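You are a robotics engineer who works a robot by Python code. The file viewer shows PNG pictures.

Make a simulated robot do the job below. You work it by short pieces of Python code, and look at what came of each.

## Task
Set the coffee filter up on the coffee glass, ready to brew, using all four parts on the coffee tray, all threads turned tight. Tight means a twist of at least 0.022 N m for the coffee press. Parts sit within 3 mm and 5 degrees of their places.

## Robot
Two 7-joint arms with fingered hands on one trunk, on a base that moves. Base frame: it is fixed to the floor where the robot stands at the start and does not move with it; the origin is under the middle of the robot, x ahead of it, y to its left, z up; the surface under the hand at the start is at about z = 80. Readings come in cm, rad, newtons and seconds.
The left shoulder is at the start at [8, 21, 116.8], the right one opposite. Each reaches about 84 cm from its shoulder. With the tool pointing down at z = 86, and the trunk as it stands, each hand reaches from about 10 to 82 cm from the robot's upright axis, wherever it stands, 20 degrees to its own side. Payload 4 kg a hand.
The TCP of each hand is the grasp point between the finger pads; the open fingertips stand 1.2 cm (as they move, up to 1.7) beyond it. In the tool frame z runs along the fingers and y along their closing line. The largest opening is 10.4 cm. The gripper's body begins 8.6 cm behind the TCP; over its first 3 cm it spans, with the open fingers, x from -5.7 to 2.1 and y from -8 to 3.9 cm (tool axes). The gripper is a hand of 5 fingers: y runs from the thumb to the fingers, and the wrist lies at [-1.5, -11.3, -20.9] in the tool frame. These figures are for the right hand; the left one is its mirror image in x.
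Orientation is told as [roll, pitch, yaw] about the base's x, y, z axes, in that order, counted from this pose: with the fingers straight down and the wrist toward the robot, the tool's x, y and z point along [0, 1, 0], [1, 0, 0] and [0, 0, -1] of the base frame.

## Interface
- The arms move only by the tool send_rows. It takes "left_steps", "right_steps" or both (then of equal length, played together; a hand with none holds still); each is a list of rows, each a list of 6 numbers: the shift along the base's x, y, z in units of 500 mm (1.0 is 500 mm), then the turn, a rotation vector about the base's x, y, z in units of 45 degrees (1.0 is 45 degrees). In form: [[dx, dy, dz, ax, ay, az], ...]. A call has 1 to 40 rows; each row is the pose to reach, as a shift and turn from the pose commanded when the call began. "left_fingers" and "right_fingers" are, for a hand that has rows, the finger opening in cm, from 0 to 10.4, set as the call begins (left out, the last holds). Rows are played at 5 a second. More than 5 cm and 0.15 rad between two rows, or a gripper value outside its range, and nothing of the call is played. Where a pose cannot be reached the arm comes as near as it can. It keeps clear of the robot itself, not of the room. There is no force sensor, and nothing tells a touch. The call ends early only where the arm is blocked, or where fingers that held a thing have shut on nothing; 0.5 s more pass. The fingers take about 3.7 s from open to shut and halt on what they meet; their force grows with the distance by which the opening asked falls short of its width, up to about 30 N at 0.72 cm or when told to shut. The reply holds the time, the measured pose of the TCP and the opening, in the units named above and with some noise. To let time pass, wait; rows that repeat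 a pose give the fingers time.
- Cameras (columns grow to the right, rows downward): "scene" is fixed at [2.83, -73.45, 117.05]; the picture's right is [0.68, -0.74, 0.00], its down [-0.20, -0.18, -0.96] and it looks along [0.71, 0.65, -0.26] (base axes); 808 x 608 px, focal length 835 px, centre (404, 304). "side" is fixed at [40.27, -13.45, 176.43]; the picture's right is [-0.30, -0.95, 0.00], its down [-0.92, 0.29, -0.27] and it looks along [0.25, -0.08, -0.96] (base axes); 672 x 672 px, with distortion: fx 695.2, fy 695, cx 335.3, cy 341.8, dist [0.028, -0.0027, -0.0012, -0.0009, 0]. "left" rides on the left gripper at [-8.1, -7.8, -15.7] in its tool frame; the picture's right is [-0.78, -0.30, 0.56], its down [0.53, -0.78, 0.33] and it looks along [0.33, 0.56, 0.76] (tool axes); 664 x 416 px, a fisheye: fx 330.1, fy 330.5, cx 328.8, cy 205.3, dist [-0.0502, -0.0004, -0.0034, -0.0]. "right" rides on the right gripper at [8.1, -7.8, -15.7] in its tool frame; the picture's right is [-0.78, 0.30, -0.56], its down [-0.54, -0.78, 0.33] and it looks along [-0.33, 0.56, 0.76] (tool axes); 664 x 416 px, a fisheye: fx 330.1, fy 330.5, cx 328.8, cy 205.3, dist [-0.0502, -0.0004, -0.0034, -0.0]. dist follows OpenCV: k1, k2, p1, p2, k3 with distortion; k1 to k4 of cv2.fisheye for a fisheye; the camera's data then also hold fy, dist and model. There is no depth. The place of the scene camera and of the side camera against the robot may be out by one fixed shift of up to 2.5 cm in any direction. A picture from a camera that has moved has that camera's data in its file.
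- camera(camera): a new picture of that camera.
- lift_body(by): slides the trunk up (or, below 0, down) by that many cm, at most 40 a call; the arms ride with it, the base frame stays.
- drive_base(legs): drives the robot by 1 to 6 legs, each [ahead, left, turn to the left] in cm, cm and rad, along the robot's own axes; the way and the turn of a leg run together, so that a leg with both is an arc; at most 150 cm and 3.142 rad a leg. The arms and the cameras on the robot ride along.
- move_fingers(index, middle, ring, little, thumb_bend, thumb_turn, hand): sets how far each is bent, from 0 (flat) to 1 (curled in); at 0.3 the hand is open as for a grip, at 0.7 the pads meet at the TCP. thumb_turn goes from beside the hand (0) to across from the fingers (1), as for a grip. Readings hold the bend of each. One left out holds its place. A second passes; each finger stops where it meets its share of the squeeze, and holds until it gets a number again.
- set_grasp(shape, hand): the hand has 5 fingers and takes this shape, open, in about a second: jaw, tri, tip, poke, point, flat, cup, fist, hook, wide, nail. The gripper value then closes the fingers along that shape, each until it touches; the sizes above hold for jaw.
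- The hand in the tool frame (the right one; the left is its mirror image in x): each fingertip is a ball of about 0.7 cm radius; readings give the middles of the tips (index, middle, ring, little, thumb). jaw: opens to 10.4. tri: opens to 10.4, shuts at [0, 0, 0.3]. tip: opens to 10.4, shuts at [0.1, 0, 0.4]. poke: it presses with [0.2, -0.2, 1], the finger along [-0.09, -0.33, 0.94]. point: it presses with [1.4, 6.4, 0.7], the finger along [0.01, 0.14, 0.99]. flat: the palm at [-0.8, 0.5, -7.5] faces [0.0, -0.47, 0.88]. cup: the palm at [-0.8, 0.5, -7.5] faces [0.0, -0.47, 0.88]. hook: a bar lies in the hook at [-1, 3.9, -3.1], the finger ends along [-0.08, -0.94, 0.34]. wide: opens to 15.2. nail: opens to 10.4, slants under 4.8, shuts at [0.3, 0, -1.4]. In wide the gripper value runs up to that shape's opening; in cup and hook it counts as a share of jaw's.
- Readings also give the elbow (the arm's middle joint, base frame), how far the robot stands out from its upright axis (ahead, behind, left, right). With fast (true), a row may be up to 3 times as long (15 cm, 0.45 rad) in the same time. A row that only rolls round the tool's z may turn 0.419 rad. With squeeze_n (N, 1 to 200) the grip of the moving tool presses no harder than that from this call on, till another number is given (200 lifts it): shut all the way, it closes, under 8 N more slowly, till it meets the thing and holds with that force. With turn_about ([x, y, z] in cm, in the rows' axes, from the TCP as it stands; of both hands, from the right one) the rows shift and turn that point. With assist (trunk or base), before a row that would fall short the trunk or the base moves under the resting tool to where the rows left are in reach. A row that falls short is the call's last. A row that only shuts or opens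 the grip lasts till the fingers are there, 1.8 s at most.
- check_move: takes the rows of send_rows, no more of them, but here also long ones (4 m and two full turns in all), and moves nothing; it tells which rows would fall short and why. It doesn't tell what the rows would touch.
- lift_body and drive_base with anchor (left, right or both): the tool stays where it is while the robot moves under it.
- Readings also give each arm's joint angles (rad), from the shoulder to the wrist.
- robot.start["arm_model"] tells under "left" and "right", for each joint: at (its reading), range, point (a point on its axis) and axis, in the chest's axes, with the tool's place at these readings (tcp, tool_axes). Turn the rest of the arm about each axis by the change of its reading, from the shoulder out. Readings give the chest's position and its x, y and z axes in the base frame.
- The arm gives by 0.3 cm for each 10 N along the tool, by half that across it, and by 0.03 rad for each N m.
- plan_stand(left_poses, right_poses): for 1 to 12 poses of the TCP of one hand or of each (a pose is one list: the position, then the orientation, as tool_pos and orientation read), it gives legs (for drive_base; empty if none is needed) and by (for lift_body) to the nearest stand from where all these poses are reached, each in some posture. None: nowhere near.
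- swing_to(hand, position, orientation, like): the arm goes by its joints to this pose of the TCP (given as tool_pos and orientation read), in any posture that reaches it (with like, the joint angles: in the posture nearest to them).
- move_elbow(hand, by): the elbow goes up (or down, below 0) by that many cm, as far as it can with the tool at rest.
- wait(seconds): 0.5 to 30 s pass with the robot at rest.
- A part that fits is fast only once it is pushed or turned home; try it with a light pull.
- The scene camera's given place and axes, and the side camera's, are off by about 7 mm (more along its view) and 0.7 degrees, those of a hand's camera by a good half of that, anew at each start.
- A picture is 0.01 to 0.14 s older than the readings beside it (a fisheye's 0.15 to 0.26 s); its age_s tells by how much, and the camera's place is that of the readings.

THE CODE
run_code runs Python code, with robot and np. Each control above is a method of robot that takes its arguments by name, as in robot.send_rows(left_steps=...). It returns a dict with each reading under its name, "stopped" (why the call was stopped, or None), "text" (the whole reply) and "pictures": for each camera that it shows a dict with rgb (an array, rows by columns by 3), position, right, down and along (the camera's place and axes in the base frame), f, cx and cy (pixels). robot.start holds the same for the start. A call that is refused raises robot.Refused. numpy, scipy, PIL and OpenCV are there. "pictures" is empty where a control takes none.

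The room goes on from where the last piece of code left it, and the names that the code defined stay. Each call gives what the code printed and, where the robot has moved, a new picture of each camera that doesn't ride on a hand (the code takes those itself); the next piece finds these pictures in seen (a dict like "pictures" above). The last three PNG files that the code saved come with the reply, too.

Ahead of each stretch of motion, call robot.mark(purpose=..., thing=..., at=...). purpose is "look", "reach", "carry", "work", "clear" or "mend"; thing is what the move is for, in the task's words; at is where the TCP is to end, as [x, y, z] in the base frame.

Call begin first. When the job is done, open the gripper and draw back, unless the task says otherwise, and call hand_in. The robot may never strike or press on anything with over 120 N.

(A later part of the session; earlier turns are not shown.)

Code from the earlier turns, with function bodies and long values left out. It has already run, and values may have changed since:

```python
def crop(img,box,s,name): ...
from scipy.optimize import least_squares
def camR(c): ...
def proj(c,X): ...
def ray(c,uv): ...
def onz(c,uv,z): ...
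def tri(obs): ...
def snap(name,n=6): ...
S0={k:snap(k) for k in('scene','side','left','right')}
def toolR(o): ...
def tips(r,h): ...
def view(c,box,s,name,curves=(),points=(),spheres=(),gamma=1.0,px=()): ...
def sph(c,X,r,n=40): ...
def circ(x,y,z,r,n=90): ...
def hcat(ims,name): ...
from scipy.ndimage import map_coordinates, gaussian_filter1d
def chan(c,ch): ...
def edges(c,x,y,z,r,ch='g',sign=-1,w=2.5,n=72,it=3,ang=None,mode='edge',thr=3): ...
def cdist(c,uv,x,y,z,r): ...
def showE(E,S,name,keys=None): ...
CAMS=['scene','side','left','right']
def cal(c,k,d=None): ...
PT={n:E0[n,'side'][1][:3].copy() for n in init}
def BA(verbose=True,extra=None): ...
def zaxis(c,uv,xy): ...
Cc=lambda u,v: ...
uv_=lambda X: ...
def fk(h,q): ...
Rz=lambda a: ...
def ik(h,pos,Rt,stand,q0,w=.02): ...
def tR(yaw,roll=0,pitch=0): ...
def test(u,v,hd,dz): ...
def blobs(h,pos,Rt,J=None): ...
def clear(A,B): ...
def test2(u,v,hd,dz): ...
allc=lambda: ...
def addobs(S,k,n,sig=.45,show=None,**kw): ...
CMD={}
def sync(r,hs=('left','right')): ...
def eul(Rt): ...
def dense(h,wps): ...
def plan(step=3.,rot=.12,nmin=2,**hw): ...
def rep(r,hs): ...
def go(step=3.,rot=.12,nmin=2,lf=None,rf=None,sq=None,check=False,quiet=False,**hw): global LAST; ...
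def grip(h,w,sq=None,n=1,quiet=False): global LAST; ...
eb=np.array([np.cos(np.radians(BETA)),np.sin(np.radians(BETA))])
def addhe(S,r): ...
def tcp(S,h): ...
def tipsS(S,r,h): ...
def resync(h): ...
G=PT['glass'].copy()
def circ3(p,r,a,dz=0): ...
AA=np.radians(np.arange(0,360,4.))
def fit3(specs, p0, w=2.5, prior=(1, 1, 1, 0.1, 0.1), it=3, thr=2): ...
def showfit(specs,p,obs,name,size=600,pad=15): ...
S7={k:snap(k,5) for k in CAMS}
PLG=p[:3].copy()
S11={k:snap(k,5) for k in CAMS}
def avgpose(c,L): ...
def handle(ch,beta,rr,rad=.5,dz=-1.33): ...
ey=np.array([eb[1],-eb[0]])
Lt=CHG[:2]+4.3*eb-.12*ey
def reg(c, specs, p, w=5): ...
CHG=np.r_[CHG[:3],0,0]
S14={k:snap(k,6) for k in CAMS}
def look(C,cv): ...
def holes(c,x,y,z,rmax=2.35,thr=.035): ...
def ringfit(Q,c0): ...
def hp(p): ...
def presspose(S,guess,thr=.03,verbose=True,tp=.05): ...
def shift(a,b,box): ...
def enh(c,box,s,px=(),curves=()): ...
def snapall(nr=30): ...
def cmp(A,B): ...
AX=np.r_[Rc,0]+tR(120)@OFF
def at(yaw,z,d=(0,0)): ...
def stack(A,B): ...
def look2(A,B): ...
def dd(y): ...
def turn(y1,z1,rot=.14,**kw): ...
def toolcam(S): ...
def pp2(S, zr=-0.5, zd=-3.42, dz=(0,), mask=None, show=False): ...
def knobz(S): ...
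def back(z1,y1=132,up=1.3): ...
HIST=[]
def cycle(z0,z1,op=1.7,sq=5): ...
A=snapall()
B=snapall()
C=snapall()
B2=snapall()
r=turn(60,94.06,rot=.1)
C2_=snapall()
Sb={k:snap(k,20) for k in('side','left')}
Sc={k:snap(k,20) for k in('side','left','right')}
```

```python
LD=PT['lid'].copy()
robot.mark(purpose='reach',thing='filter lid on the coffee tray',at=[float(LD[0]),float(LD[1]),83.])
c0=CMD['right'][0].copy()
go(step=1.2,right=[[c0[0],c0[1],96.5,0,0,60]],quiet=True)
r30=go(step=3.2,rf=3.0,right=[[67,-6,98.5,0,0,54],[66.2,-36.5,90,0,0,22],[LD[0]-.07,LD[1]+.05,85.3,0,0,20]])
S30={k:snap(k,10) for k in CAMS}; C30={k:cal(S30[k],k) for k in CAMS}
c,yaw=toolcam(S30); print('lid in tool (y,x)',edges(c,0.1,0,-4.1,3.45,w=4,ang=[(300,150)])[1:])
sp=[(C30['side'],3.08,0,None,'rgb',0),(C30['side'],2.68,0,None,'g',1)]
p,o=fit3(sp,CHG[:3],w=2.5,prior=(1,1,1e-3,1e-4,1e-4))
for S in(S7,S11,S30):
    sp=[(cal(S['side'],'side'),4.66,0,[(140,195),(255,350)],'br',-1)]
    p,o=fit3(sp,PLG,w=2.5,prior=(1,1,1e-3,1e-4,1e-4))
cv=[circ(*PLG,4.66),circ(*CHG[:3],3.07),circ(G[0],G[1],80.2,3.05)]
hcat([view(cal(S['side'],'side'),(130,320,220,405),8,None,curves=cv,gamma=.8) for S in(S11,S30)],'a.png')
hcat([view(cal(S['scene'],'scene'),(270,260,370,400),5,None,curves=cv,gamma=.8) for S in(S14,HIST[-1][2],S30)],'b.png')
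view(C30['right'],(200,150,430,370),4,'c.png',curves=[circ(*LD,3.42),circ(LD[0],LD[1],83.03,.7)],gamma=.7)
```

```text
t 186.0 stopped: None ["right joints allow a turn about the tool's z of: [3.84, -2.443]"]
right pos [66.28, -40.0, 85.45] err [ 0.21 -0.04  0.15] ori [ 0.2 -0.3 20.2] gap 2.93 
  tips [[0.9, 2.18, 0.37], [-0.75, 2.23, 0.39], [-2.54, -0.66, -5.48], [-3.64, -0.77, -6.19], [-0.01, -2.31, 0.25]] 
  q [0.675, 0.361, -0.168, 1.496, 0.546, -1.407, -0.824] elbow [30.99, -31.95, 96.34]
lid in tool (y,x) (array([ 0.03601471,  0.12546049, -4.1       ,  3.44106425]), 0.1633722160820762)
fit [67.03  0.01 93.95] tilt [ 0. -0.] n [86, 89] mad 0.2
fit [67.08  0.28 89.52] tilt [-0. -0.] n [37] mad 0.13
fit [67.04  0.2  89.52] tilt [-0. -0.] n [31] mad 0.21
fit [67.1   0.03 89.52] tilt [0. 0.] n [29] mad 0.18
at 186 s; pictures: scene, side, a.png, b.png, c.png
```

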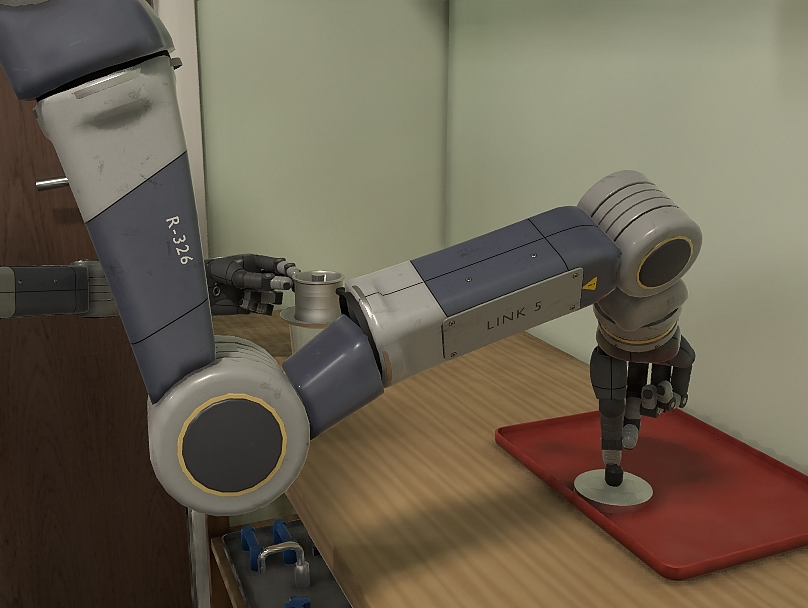

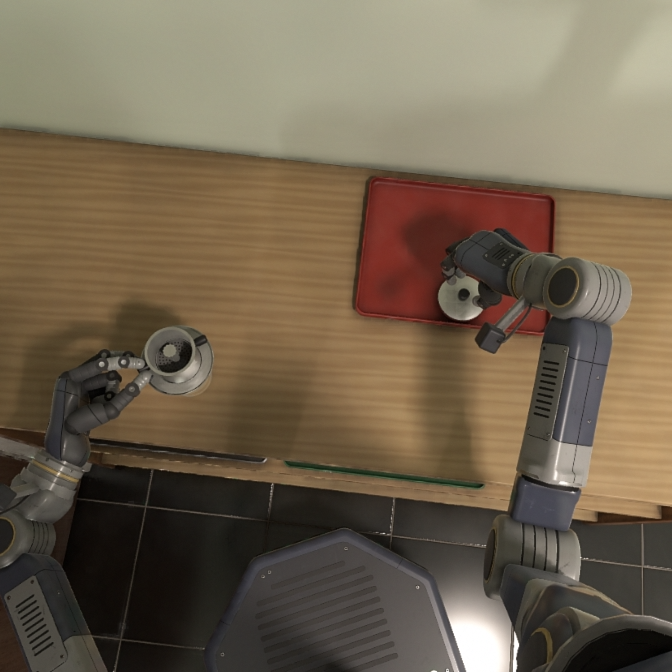

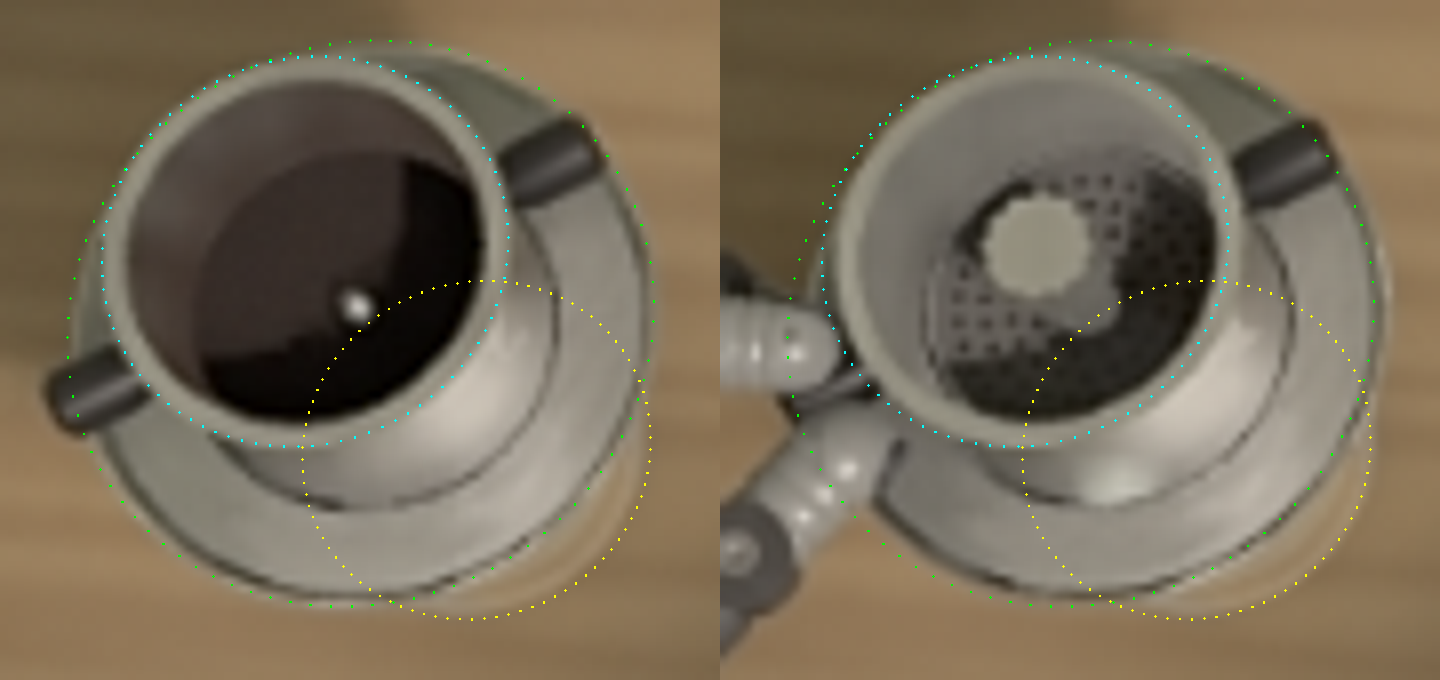

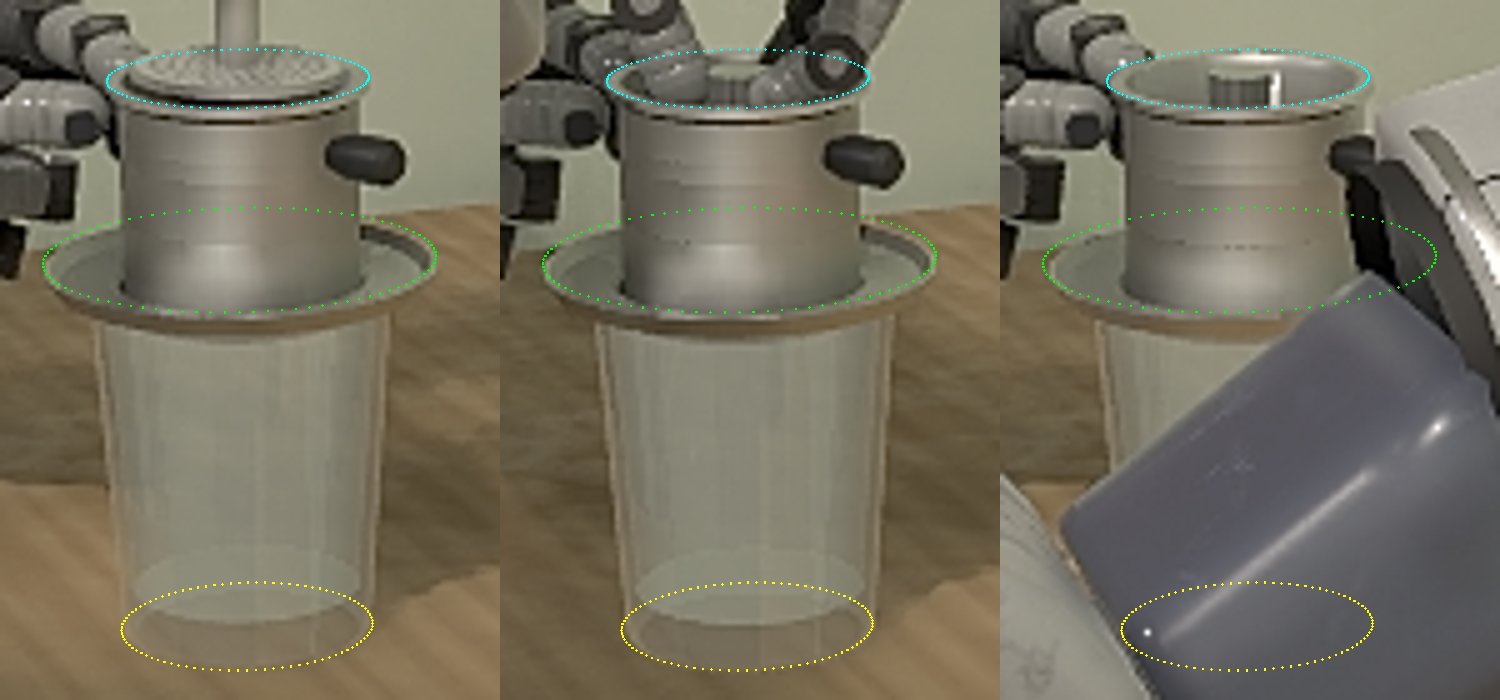

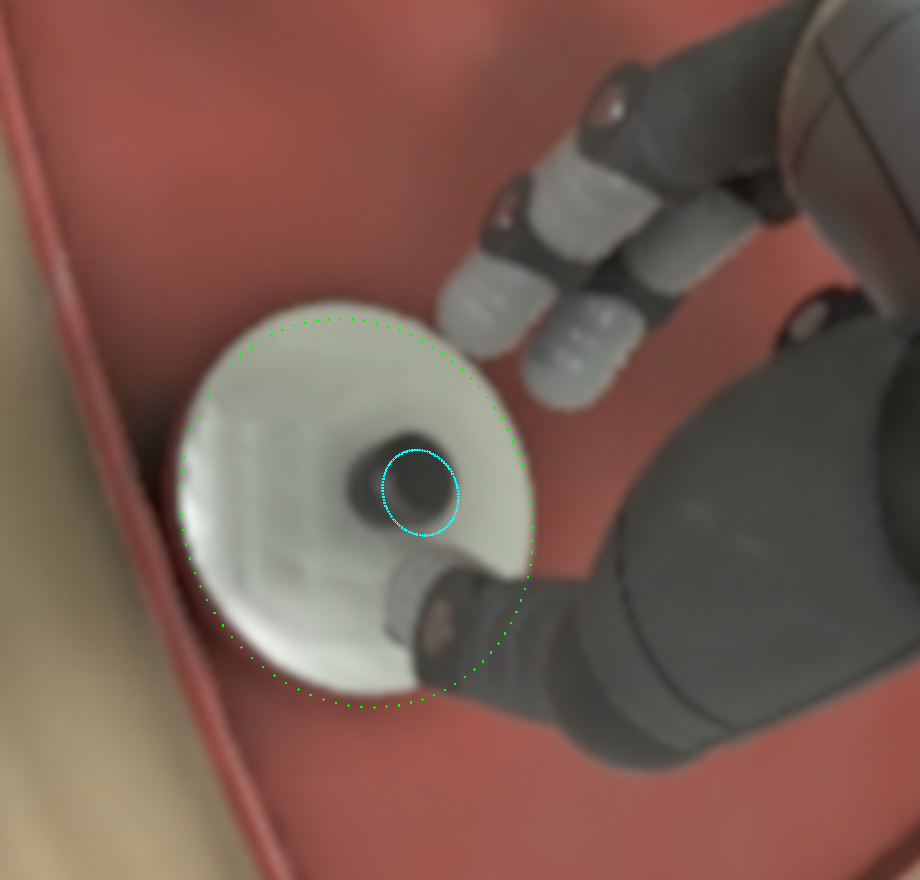

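```python
def radial(S,k,x,y,z,angs,rs,ch='l'):
    c=cal(S[k],k); im=chan(c,ch); out=[]
    for a in angs:
        A_=np.radians(np.linspace(a-6,a+6,7)); v=[]
        for r_ in rs:
            U=proj(c,np.c_[x+r_*np.cos(A_),y+r_*np.sin(A_),np.full(7,z)]); v.append(map_coordinates(im,[U[:,1],U[:,0]],order=1).mean())
        out.append(v)
    return np.array(out)
def glassfoot(S):
    rs=np.arange(2.7,3.5,.01); angs=np.arange(160,226,10); V=radial(S,'side',G[0],G[1],80.2,angs,rs,'b'); e=rs[np.argmin(gaussian_filter1d(V,6,order=1,axis=1)[:,10:-10],1)+10]
    return angs,e
for S in(S0,S7,S11,S30): print(glassfoot(S)[1].round(2))
def sides(S,rows,x0,x1,ch='b'):
    im=chan(S['scene'],ch); v=im[rows[0]:rows[1],x0:x1].mean(0); return np.round(v).astype(int)
for S in(S0,S14,HIST[-1][2],S30): print(sides(S,(330,345),286,298))
def platefit(S,angs=np.r_[np.arange(130,261,10),np.arange(300,351,10),np.arange(60,90,10)]):
    rs=np.arange(4.1,5.3,.01); V=radial(S,'side',G[0],G[1],89.5,angs,rs,'br'); e=rs[np.argmin(gaussian_filter1d(V,6,order=1,axis=1)[:,10:-10],1)+10]
    A_=np.radians(angs); f=least_squares(lambda p:p[0]*np.cos(A_)+p[1]*np.sin(A_)+p[2]-e,[0,0,4.66],loss='cauchy',f_scale=.03); print('plate - G',f.x.round(2),f.fun.round(2))
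for S in(S7,S11,S30): platefit(S)
rs=np.arange(3.2,4.1,.01); angs=np.r_[np.arange(0,130,10),np.arange(290,360,10)]; V=radial(S0,'side',G[0],G[1],G[2],angs,rs,'br'); e=rs[np.argmin(gaussian_filter1d(V,6,order=1,axis=1)[:,10:-10],1)+10]
A_=np.radians(angs); print('glass rim - G',least_squares(lambda p:p[0]*np.cos(A_)+p[1]*np.sin(A_)+p[2]-e,[0,0,3.6]).x.round(2))
```

```text
[2.98 2.91 2.91 2.9  2.9  2.9  2.9 ]
[2.98 2.92 2.92 2.91 2.91 2.9  2.9 ]
[2.99 2.94 2.92 2.92 2.91 2.92 2.91]
[2.98 2.99 2.98 3.02 3.05 3.07 3.09]
[69 70 70 73 80 73 76 81 83 86 90 98]
[48 49 48 56 76 65 71 80 80 83 87 94]
[44 46 45 41 67 72 63 75 80 81 83 89]
[49 50 49 48 67 73 66 75 80 81 84 90]
plate - G [-0.   -0.03  4.69] [ 0.01  0.01 -0.    0.   -0.01  0.34  0.34  0.34  0.35  0.34 -0.02  0.    0.01 -0.   -0.01 -0.02 -0.03  0.03  0.04  0.04  0.   -0.02 -0.02]
plate - G [ 0.13 -0.04  4.56] [ 0.14  0.1   0.07 -0.29  0.   -0.02 -0.01 -0.02 -0.03  0.    0.02  0.02  0.06  0.11 -0.22 -0.07 -0.04 -0.01  0.04  0.14  0.02 -0.   -0.04]
plate - G [ 0.1  -0.33  4.53] [ 0.01  0.01  0.01 -0.05 -0.03 -0.02 -0.33  0.    0.02  0.03  0.07 -0.22 -0.18 -0.15 -0.13 -0.06 -0.02  0.02  0.04  0.14 -0.12 -0.18 -0.98]
glass rim - G [-0.02 -0.    3.61]
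at 186 s; pictures: none, as the robot has not moved
```

```python
def platefit2(S,angs=np.r_[np.arange(130,266,10)]):
    rs=np.arange(4.1,5.1,.01); V=radial(S,'side',G[0],G[1],89.5,angs,rs,'l'); e=rs[np.argmax(gaussian_filter1d(V,7,order=2,axis=1)[:,10:-10],1)+10]; return angs,e
a_,e7=platefit2(S7)
for S in(S11,S30):
    e=platefit2(S)[1]; A_=np.radians(a_); f=least_squares(lambda p:p[0]*np.cos(A_)+p[1]*np.sin(A_)-(e-e7),[0,0]); print('plate shift',f.x.round(2),(e-e7).round(2))
def foot(S,ch,angs=np.arange(150,241,10)):
    rs=np.arange(2.6,3.5,.01); V=radial(S,'side',G[0],G[1],80.2,angs,rs,ch); return angs,rs[np.argmin(gaussian_filter1d(V,6,order=1,axis=1)[:,20:-10],1)+20]
for ch in('b','br'):
    a_,e0=foot(S11,ch); e=foot(S30,ch)[1]; A_=np.radians(a_); f=least_squares(lambda p:p[0]*np.cos(A_)+p[1]*np.sin(A_)-(e-e0),[0,0],loss='cauchy',f_scale=.03); print('glass shift',f.x.round(2),(e-e0).round(2))
def stretch(c,box,s,lo,hi):
    c2=dict(c); c2['rgb']=((c['rgbf']-lo)/(hi-lo)*255).clip(0,255).astype(np.uint8); return view(c2,box,s,None,curves=[circ(G[0],G[1],80.2,2.92),circ(G[0],G[1],89.5,4.68)])
hcat([stretch(cal(S['side'],'side'),(165,350,220,405),9,70,190) for S in(S7,S11,S30)],'a.png')
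```

```text
plate shift [-0.09 -0.08] [0.02 0.03 0.04 0.04 0.06 0.1  0.09 0.11 0.14 0.11 0.13 0.13 0.1  0.1 ]
plate shift [-0.11 -0.26] [-0.13 -0.06 -0.04  0.03  0.06  0.1   0.11  0.19  0.24  0.27  0.29  0.29  0.29  0.27]
glass shift [-0.07 -0.2 ] [-0.04 -0.01  0.05  0.06  0.1   0.14  0.15  0.18  0.2   0.2 ]
glass shift [-0.07 -0.2 ] [-0.04 -0.01  0.04  0.06  0.11  0.13  0.16  0.18  0.2   0.21]
at 186 s; pictures: a.png
```

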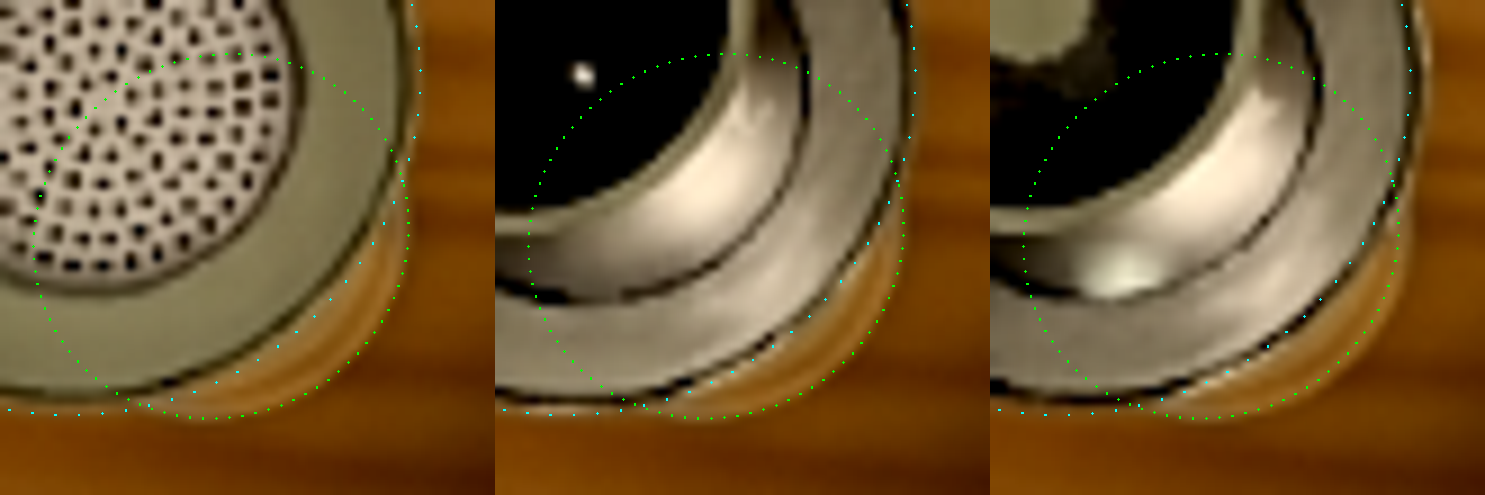

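```python
Lb=CHG[:2]+13*eb-.12*ey
robot.mark(purpose='clear',thing='handle of the filter chamber',at=[float(Lb[0]),float(Lb[1]),93.5])
grip('left',2.6)
c0=CMD['right'][0].copy()
robot.mark(purpose='reach',thing='filter lid on the coffee tray',at=[float(LD[0]),float(LD[1]),82.9])
go(step=1.6,left=[[*(Lt+2*eb),92.6,-90,0,10],[*Lb,93.5,-90,0,10]],right=[[c0[0]-.08,c0[1]+.055,82.92,0,0,20]])
r31=grip('right',0,sq=5)
S31={k:snap(k,8) for k in CAMS}; C31={k:cal(S31[k],k) for k in CAMS}
c,yaw=toolcam(S31); sp=[(c,3.45,0,[(30,150),(200,235)],'g',-1)]; p,o=fit3(sp,[.1,0,-1.75],w=4); showfit(sp,p,o,'a.png',pad=30,size=800)
sp=[(C31['side'],3.08,0,None,'rgb',0),(C31['side'],2.68,0,None,'g',1)]
p,o=fit3(sp,[67.03,0,93.95],w=2.5,prior=(1,1,1e-3,1e-4,1e-4)); CH2=p.copy()
view(C31['scene'],(560,420,680,525),8,'b.png',curves=[circ(*LD,3.42)],gamma=.7)
view(C31['left'],(290,190,490,380),5,'c.png',curves=[circ3(CH2,3.07,AA)])
```

```text
t 187.7 stopped: None ["left joints allow a turn about the tool's z of: [1.396, -2.967]"]
left pos [66.2, 4.33, 92.6] err [ 0.01 -0.1   0.07] ori [-89.9   0.2  10.1] gap 2.41 
  tips [[-0.9, 1.98, 0.52], [0.9, 1.99, 0.4], [2.42, -0.6, -5.53], [3.58, -0.9, -6.15], [0.02, -2.11, 0.31]] 
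  q [-0.141, -0.002, 0.401, 1.388, 1.686, -1.019, -0.216] elbow [22.12, 14.88, 94.81]
t 189.5 stopped: None ["left joints allow a turn about the tool's z of: [1.222, -2.793]", "right joints allow a turn about the tool's z of: [3.665, -2.443]"]
left pos [64.75, 12.8, 93.41] err [ 0.04 -0.2  -0.09] ori [-89.9   0.2  10.2] gap 2.41 
  tips [[-0.9, 1.98, 0.52], [0.9, 1.99, 0.4], [2.47, -0.7, -5.56], [3.58, -0.9, -6.15], [0.02, -2.11, 0.31]] 
  q [0.042, 0.07, 0.552, 1.358, 1.567, -1.337, -0.157] elbow [24.96, 14.66, 94.88]
right pos [66.04, -39.83, 82.93] err [0.05 0.08 0.01] ori [ 0.2 -0.3 20.2] gap 2.93 
  tips [[0.9, 2.18, 0.37], [-0.75, 2.23, 0.39], [-2.54, -0.66, -5.48], [-3.64, -0.77, -6.19], [-0.01, -2.31, 0.25]] 
  q [0.674, 0.328, -0.166, 1.454, 0.548, -1.344, -0.864] elbow [30.48, -31.14, 95.78]
t 191.2 stopped: None ["right joints allow a turn about the tool's z of: [3.665, -2.443]"]
right pos [66.04, -39.83, 82.97] err [0.05 0.08 0.05] ori [ 0.2 -0.4 20.2] gap 0.83 
  tips [[0.86, 0.73, 0.44], [-0.92, 0.97, 0.46], [-2.48, -0.7, -5.93], [-3.58, -0.81, -6.35], [0.1, -1.51, 0.29]] 
  q [0.674, 0.328, -0.166, 1.456, 0.548, -1.346, -0.864] elbow [30.16, -31.32, 95.66]
fit [-0.14 -0.19 -1.82] tilt [0.8 1. ] n [39] mad 0.08
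fit [67.02  0.   93.95] tilt [ 0. -0.] n [86, 90] mad 0.2
at 191 s; pictures: scene, side, a.png, b.png, c.png
```

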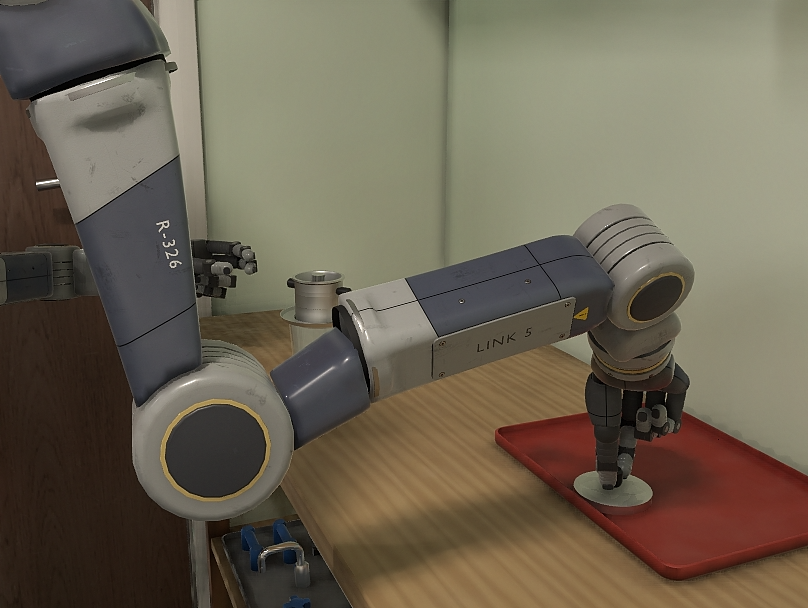

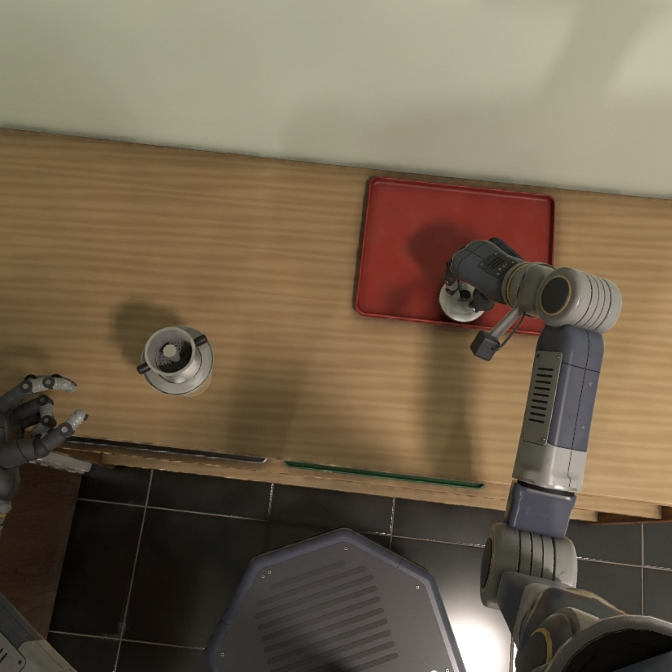

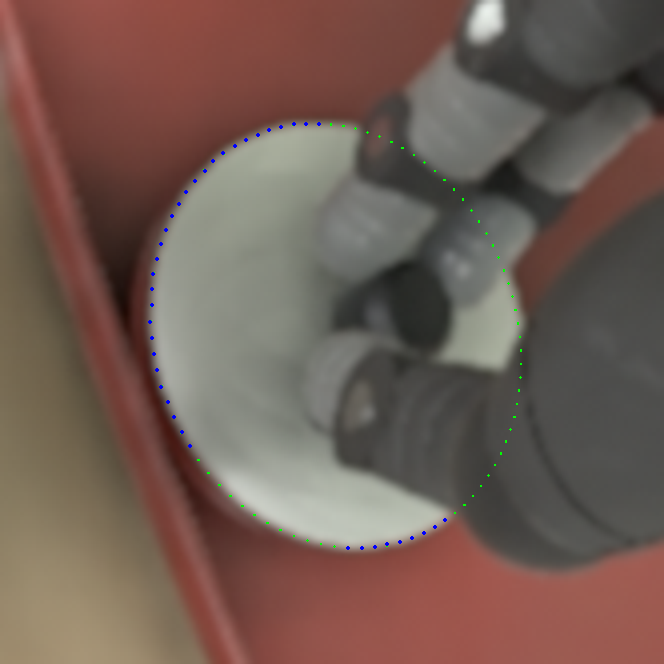

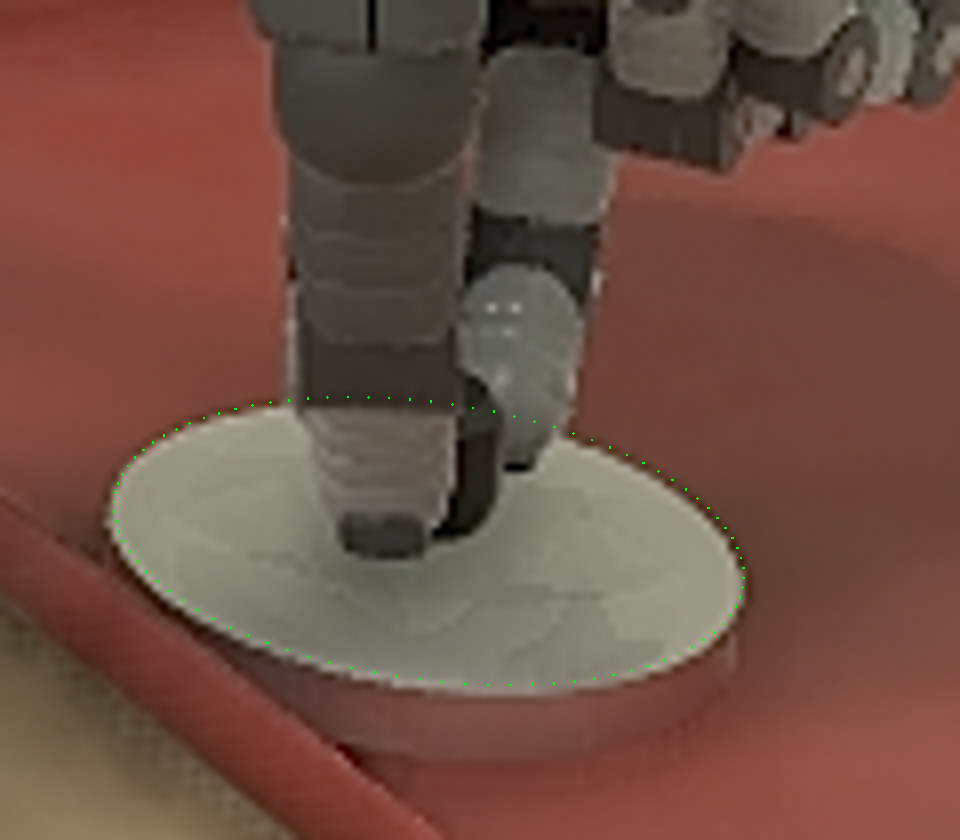

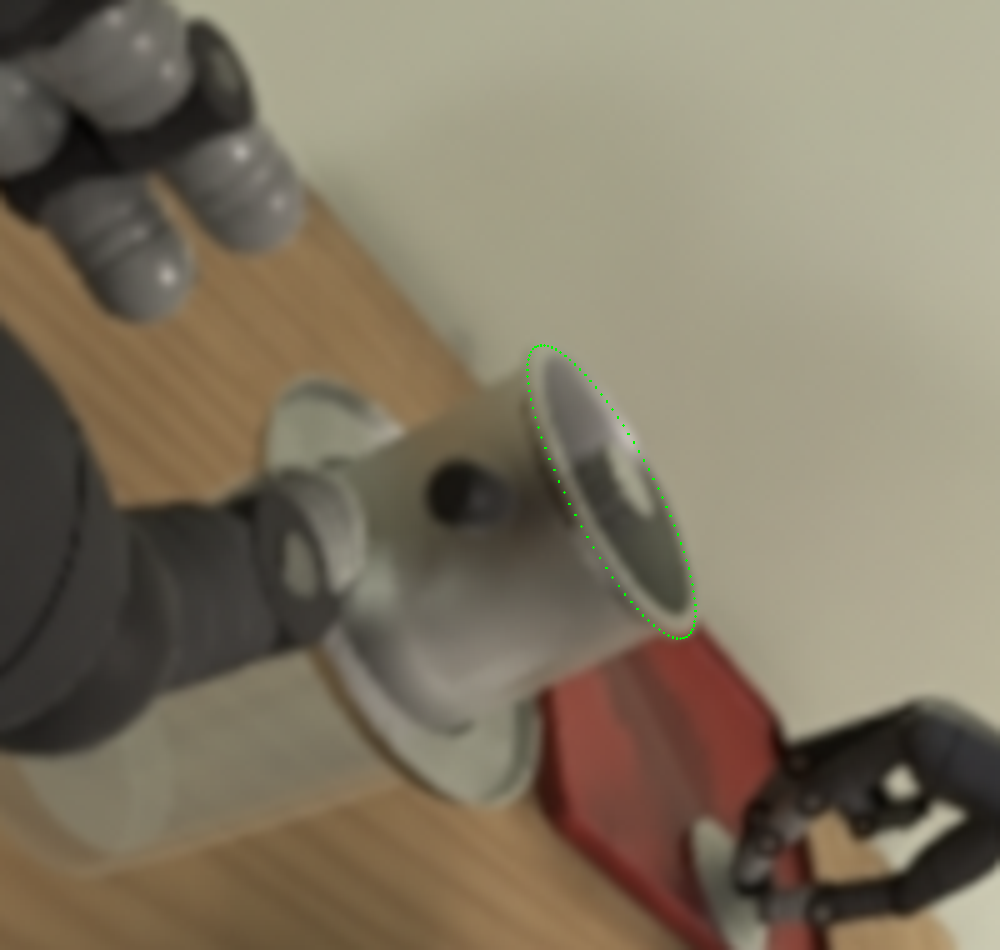

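```python
robot.mark(purpose='carry',thing='filter lid onto the chamber',at=[67.16,0.29,95.85])
c0=CMD['right'][0].copy()
r32=go(step=2.8,right=[[c0[0]+.1,c0[1]+.1,86.5,0,0,20],[66.4,-30,95,0,0,20],[67.05,-4.5,99.5,0,0,20],[67.16,0.29,97.0,0,0,20]])
S32={k:snap(k,10) for k in CAMS}; C32={k:cal(S32[k],k) for k in CAMS}
c,yaw=toolcam(S32); sp=[(c,3.44,0,[(30,150),(200,235)],'rgb',0)]; pl_,o=fit3(sp,[-.14,-.19,-1.82],w=3); showfit(sp,pl_,o,'a.png',pad=50,size=900)
sp=[(c,4.68,0,[(60,200)],'br',-1)]; pq,o=fit3(sp,[-.15,-.17,-7.5],w=4,prior=(1,1,.05,.003,.003)); showfit(sp,pq,o,'b.png',pad=30,size=900)
view(C32['left'],(370,230,470,340),10,'c.png',curves=[circ3(CH2,3.07,AA),circ3(CH2,3.42,AA,1.25)])
```

```text
t 196.7 stopped: None ["right joints allow a turn about the tool's z of: [2.269, -2.443]"]
right pos [67.26, 0.19, 97.04] err [ 0.1  -0.1   0.04] ori [ 0.1 -0.3 20.3] gap 0.64 
  tips [[0.9, 0.67, 0.42], [-0.87, 1.01, 0.46], [-2.54, -0.59, -6.11], [-3.59, -0.7, -6.82], [0.0, -1.47, 0.24]] 
  q [-0.178, 0.67, -0.56, 1.59, 0.103, -1.553, 0.424] elbow [41.18, -24.26, 100.41]
fit [-0.2  -0.17 -1.91] tilt [1.8 1.6] n [39] mad 0.11
fit [-0.2  -0.14 -7.53] tilt [-0. -0.] n [35] mad 0.15
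at 197 s; pictures: scene, side, a.png, b.png, c.png
```

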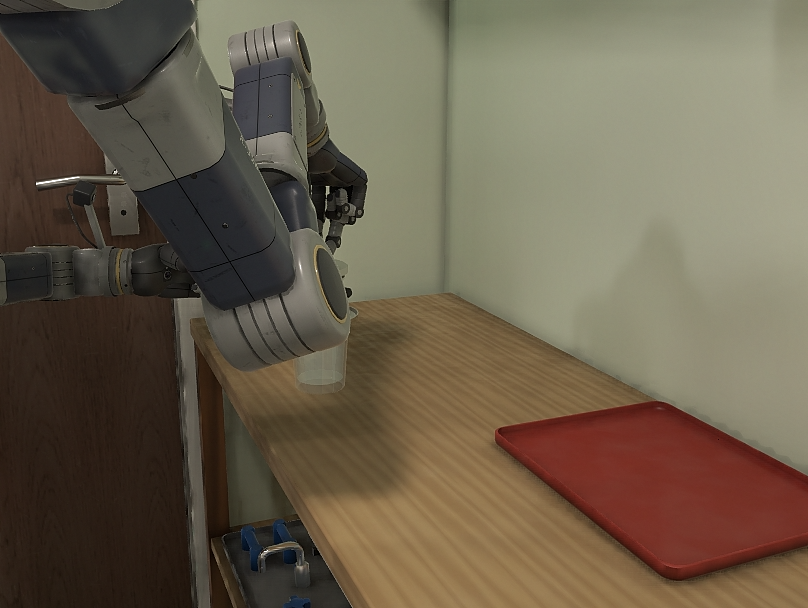

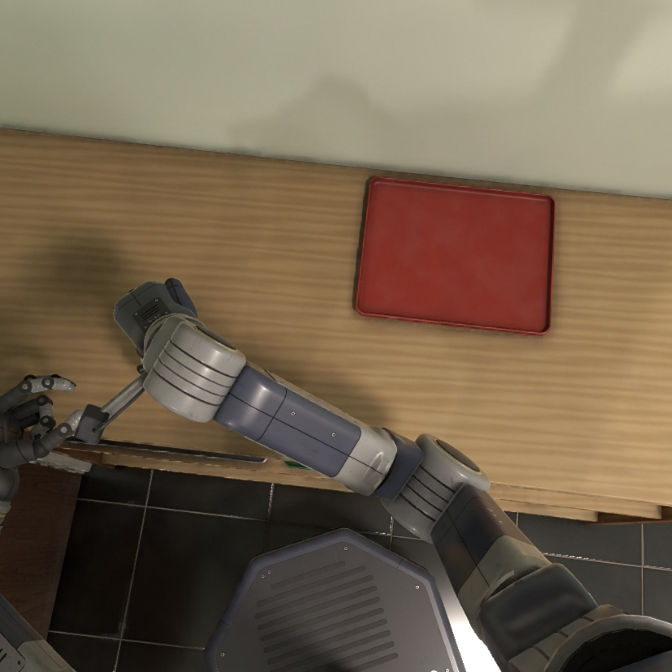

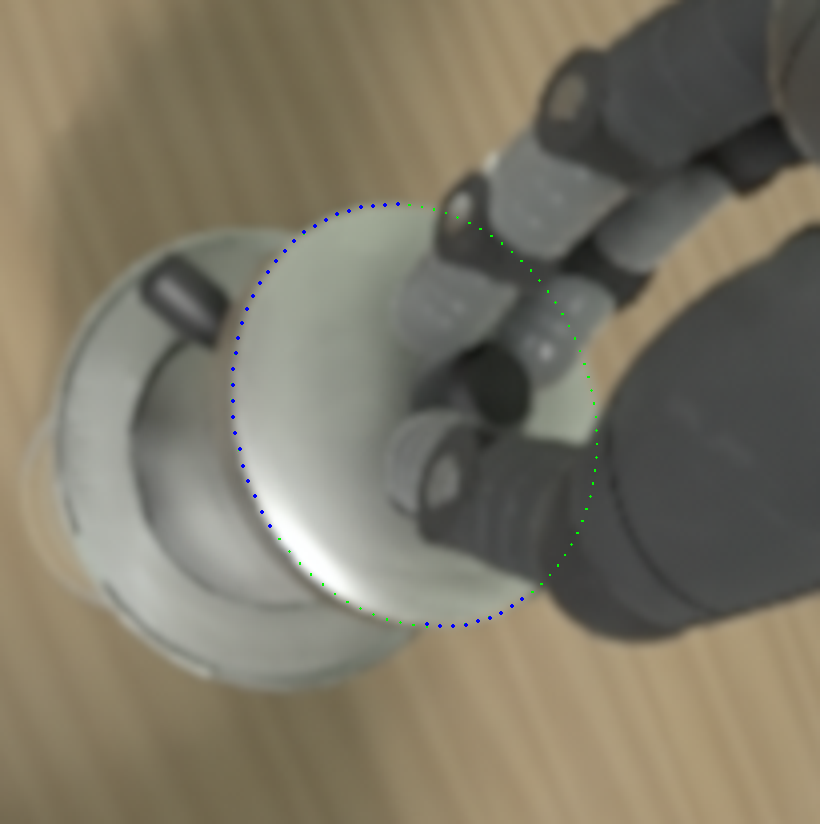

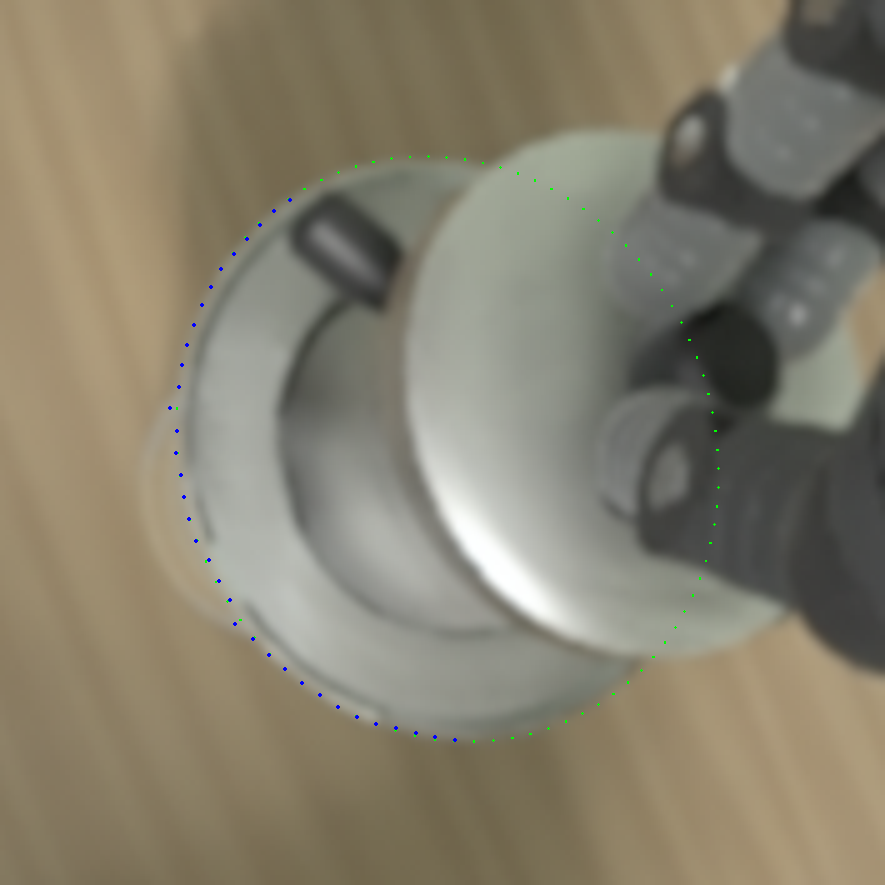

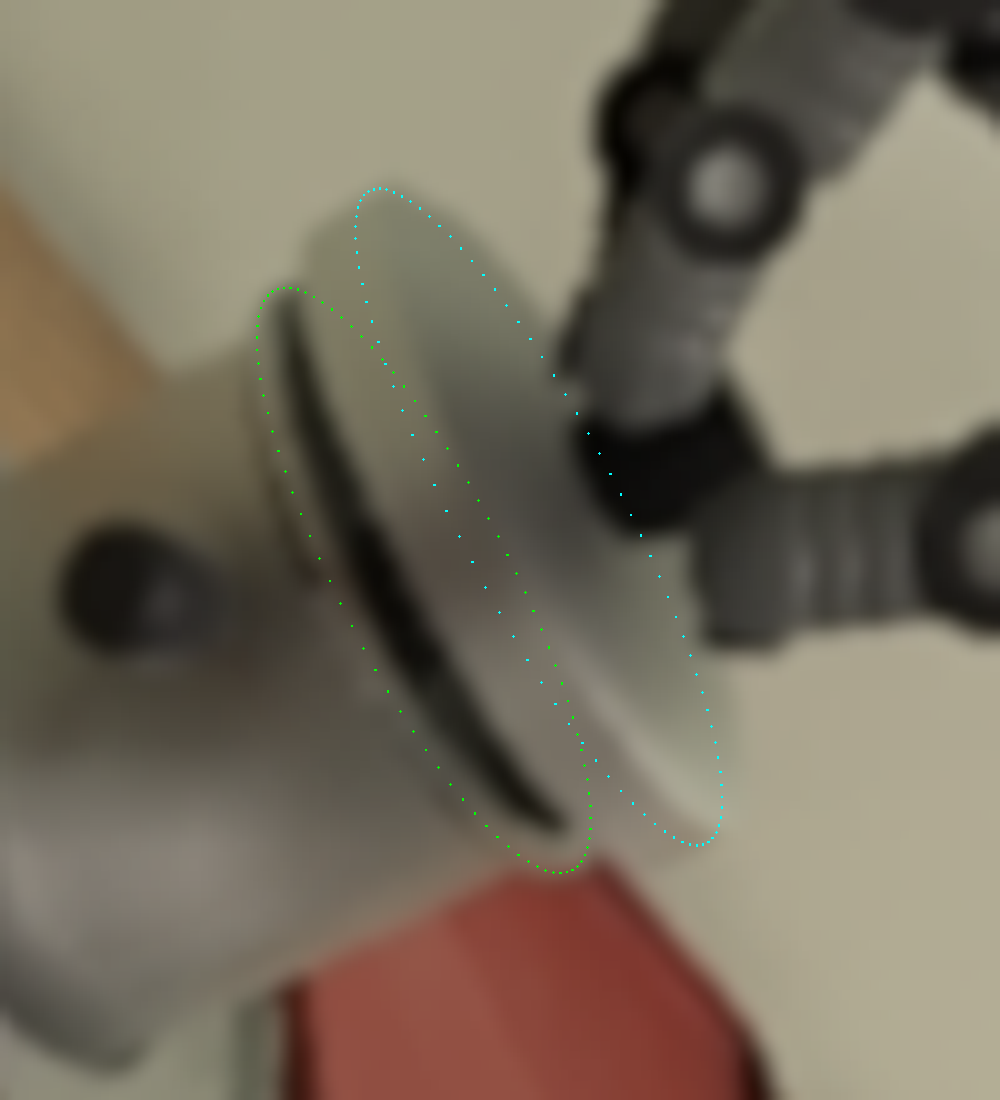

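```python
r33=go(step=.4,right=[[67.16,0.29,95.85,0,0,20]])
S33={k:snap(k,10) for k in CAMS}; C33={k:cal(S33[k],k) for k in CAMS}
c,yaw=toolcam(S33); sp=[(c,3.44,0,[(30,150),(200,235)],'rgb',0)]; pl_,o=fit3(sp,[-.14,-.19,-1.82],w=3); showfit(sp,pl_,o,'a.png',pad=50,size=900)
sp=[(c,4.68,0,[(60,200)],'br',-1)]; pq,o=fit3(sp,[-.15,-.17,-6.38],w=4,prior=(1,1,.05,.003,.003))
hcat([view(C_['left'],(370,230,470,340),7,None,curves=[circ3(CH2,3.42,AA,.1)]) for C_ in(C32,C33)],'c.png')
print(shift(S32['left'],S33['left'],(374,279,389,298)))
```

```text
t 198.0 stopped: None ["right joints allow a turn about the tool's z of: [2.269, -2.443]"]
right pos [67.35, 0.22, 96.01] err [ 0.19 -0.07  0.16] ori [ 0.1 -0.3 20.2] gap 0.67 
  tips [[0.9, 0.67, 0.42], [-0.93, 0.94, 0.36], [-2.54, -0.59, -6.11], [-3.59, -0.7, -6.82], [0.0, -1.47, 0.24]] 
  q [-0.175, 0.648, -0.565, 1.581, 0.093, -1.522, 0.422] elbow [40.75, -24.35, 99.77]
fit [-0.18 -0.18 -1.81] tilt [0.6 0.5] n [39] mad 0.08
fit [-0.23 -0.01 -6.39] tilt [-0.  0.] n [34] mad 0.21
([-0.05, -0.08], 1.0)
at 198 s; pictures: scene, side, a.png, c.png
```

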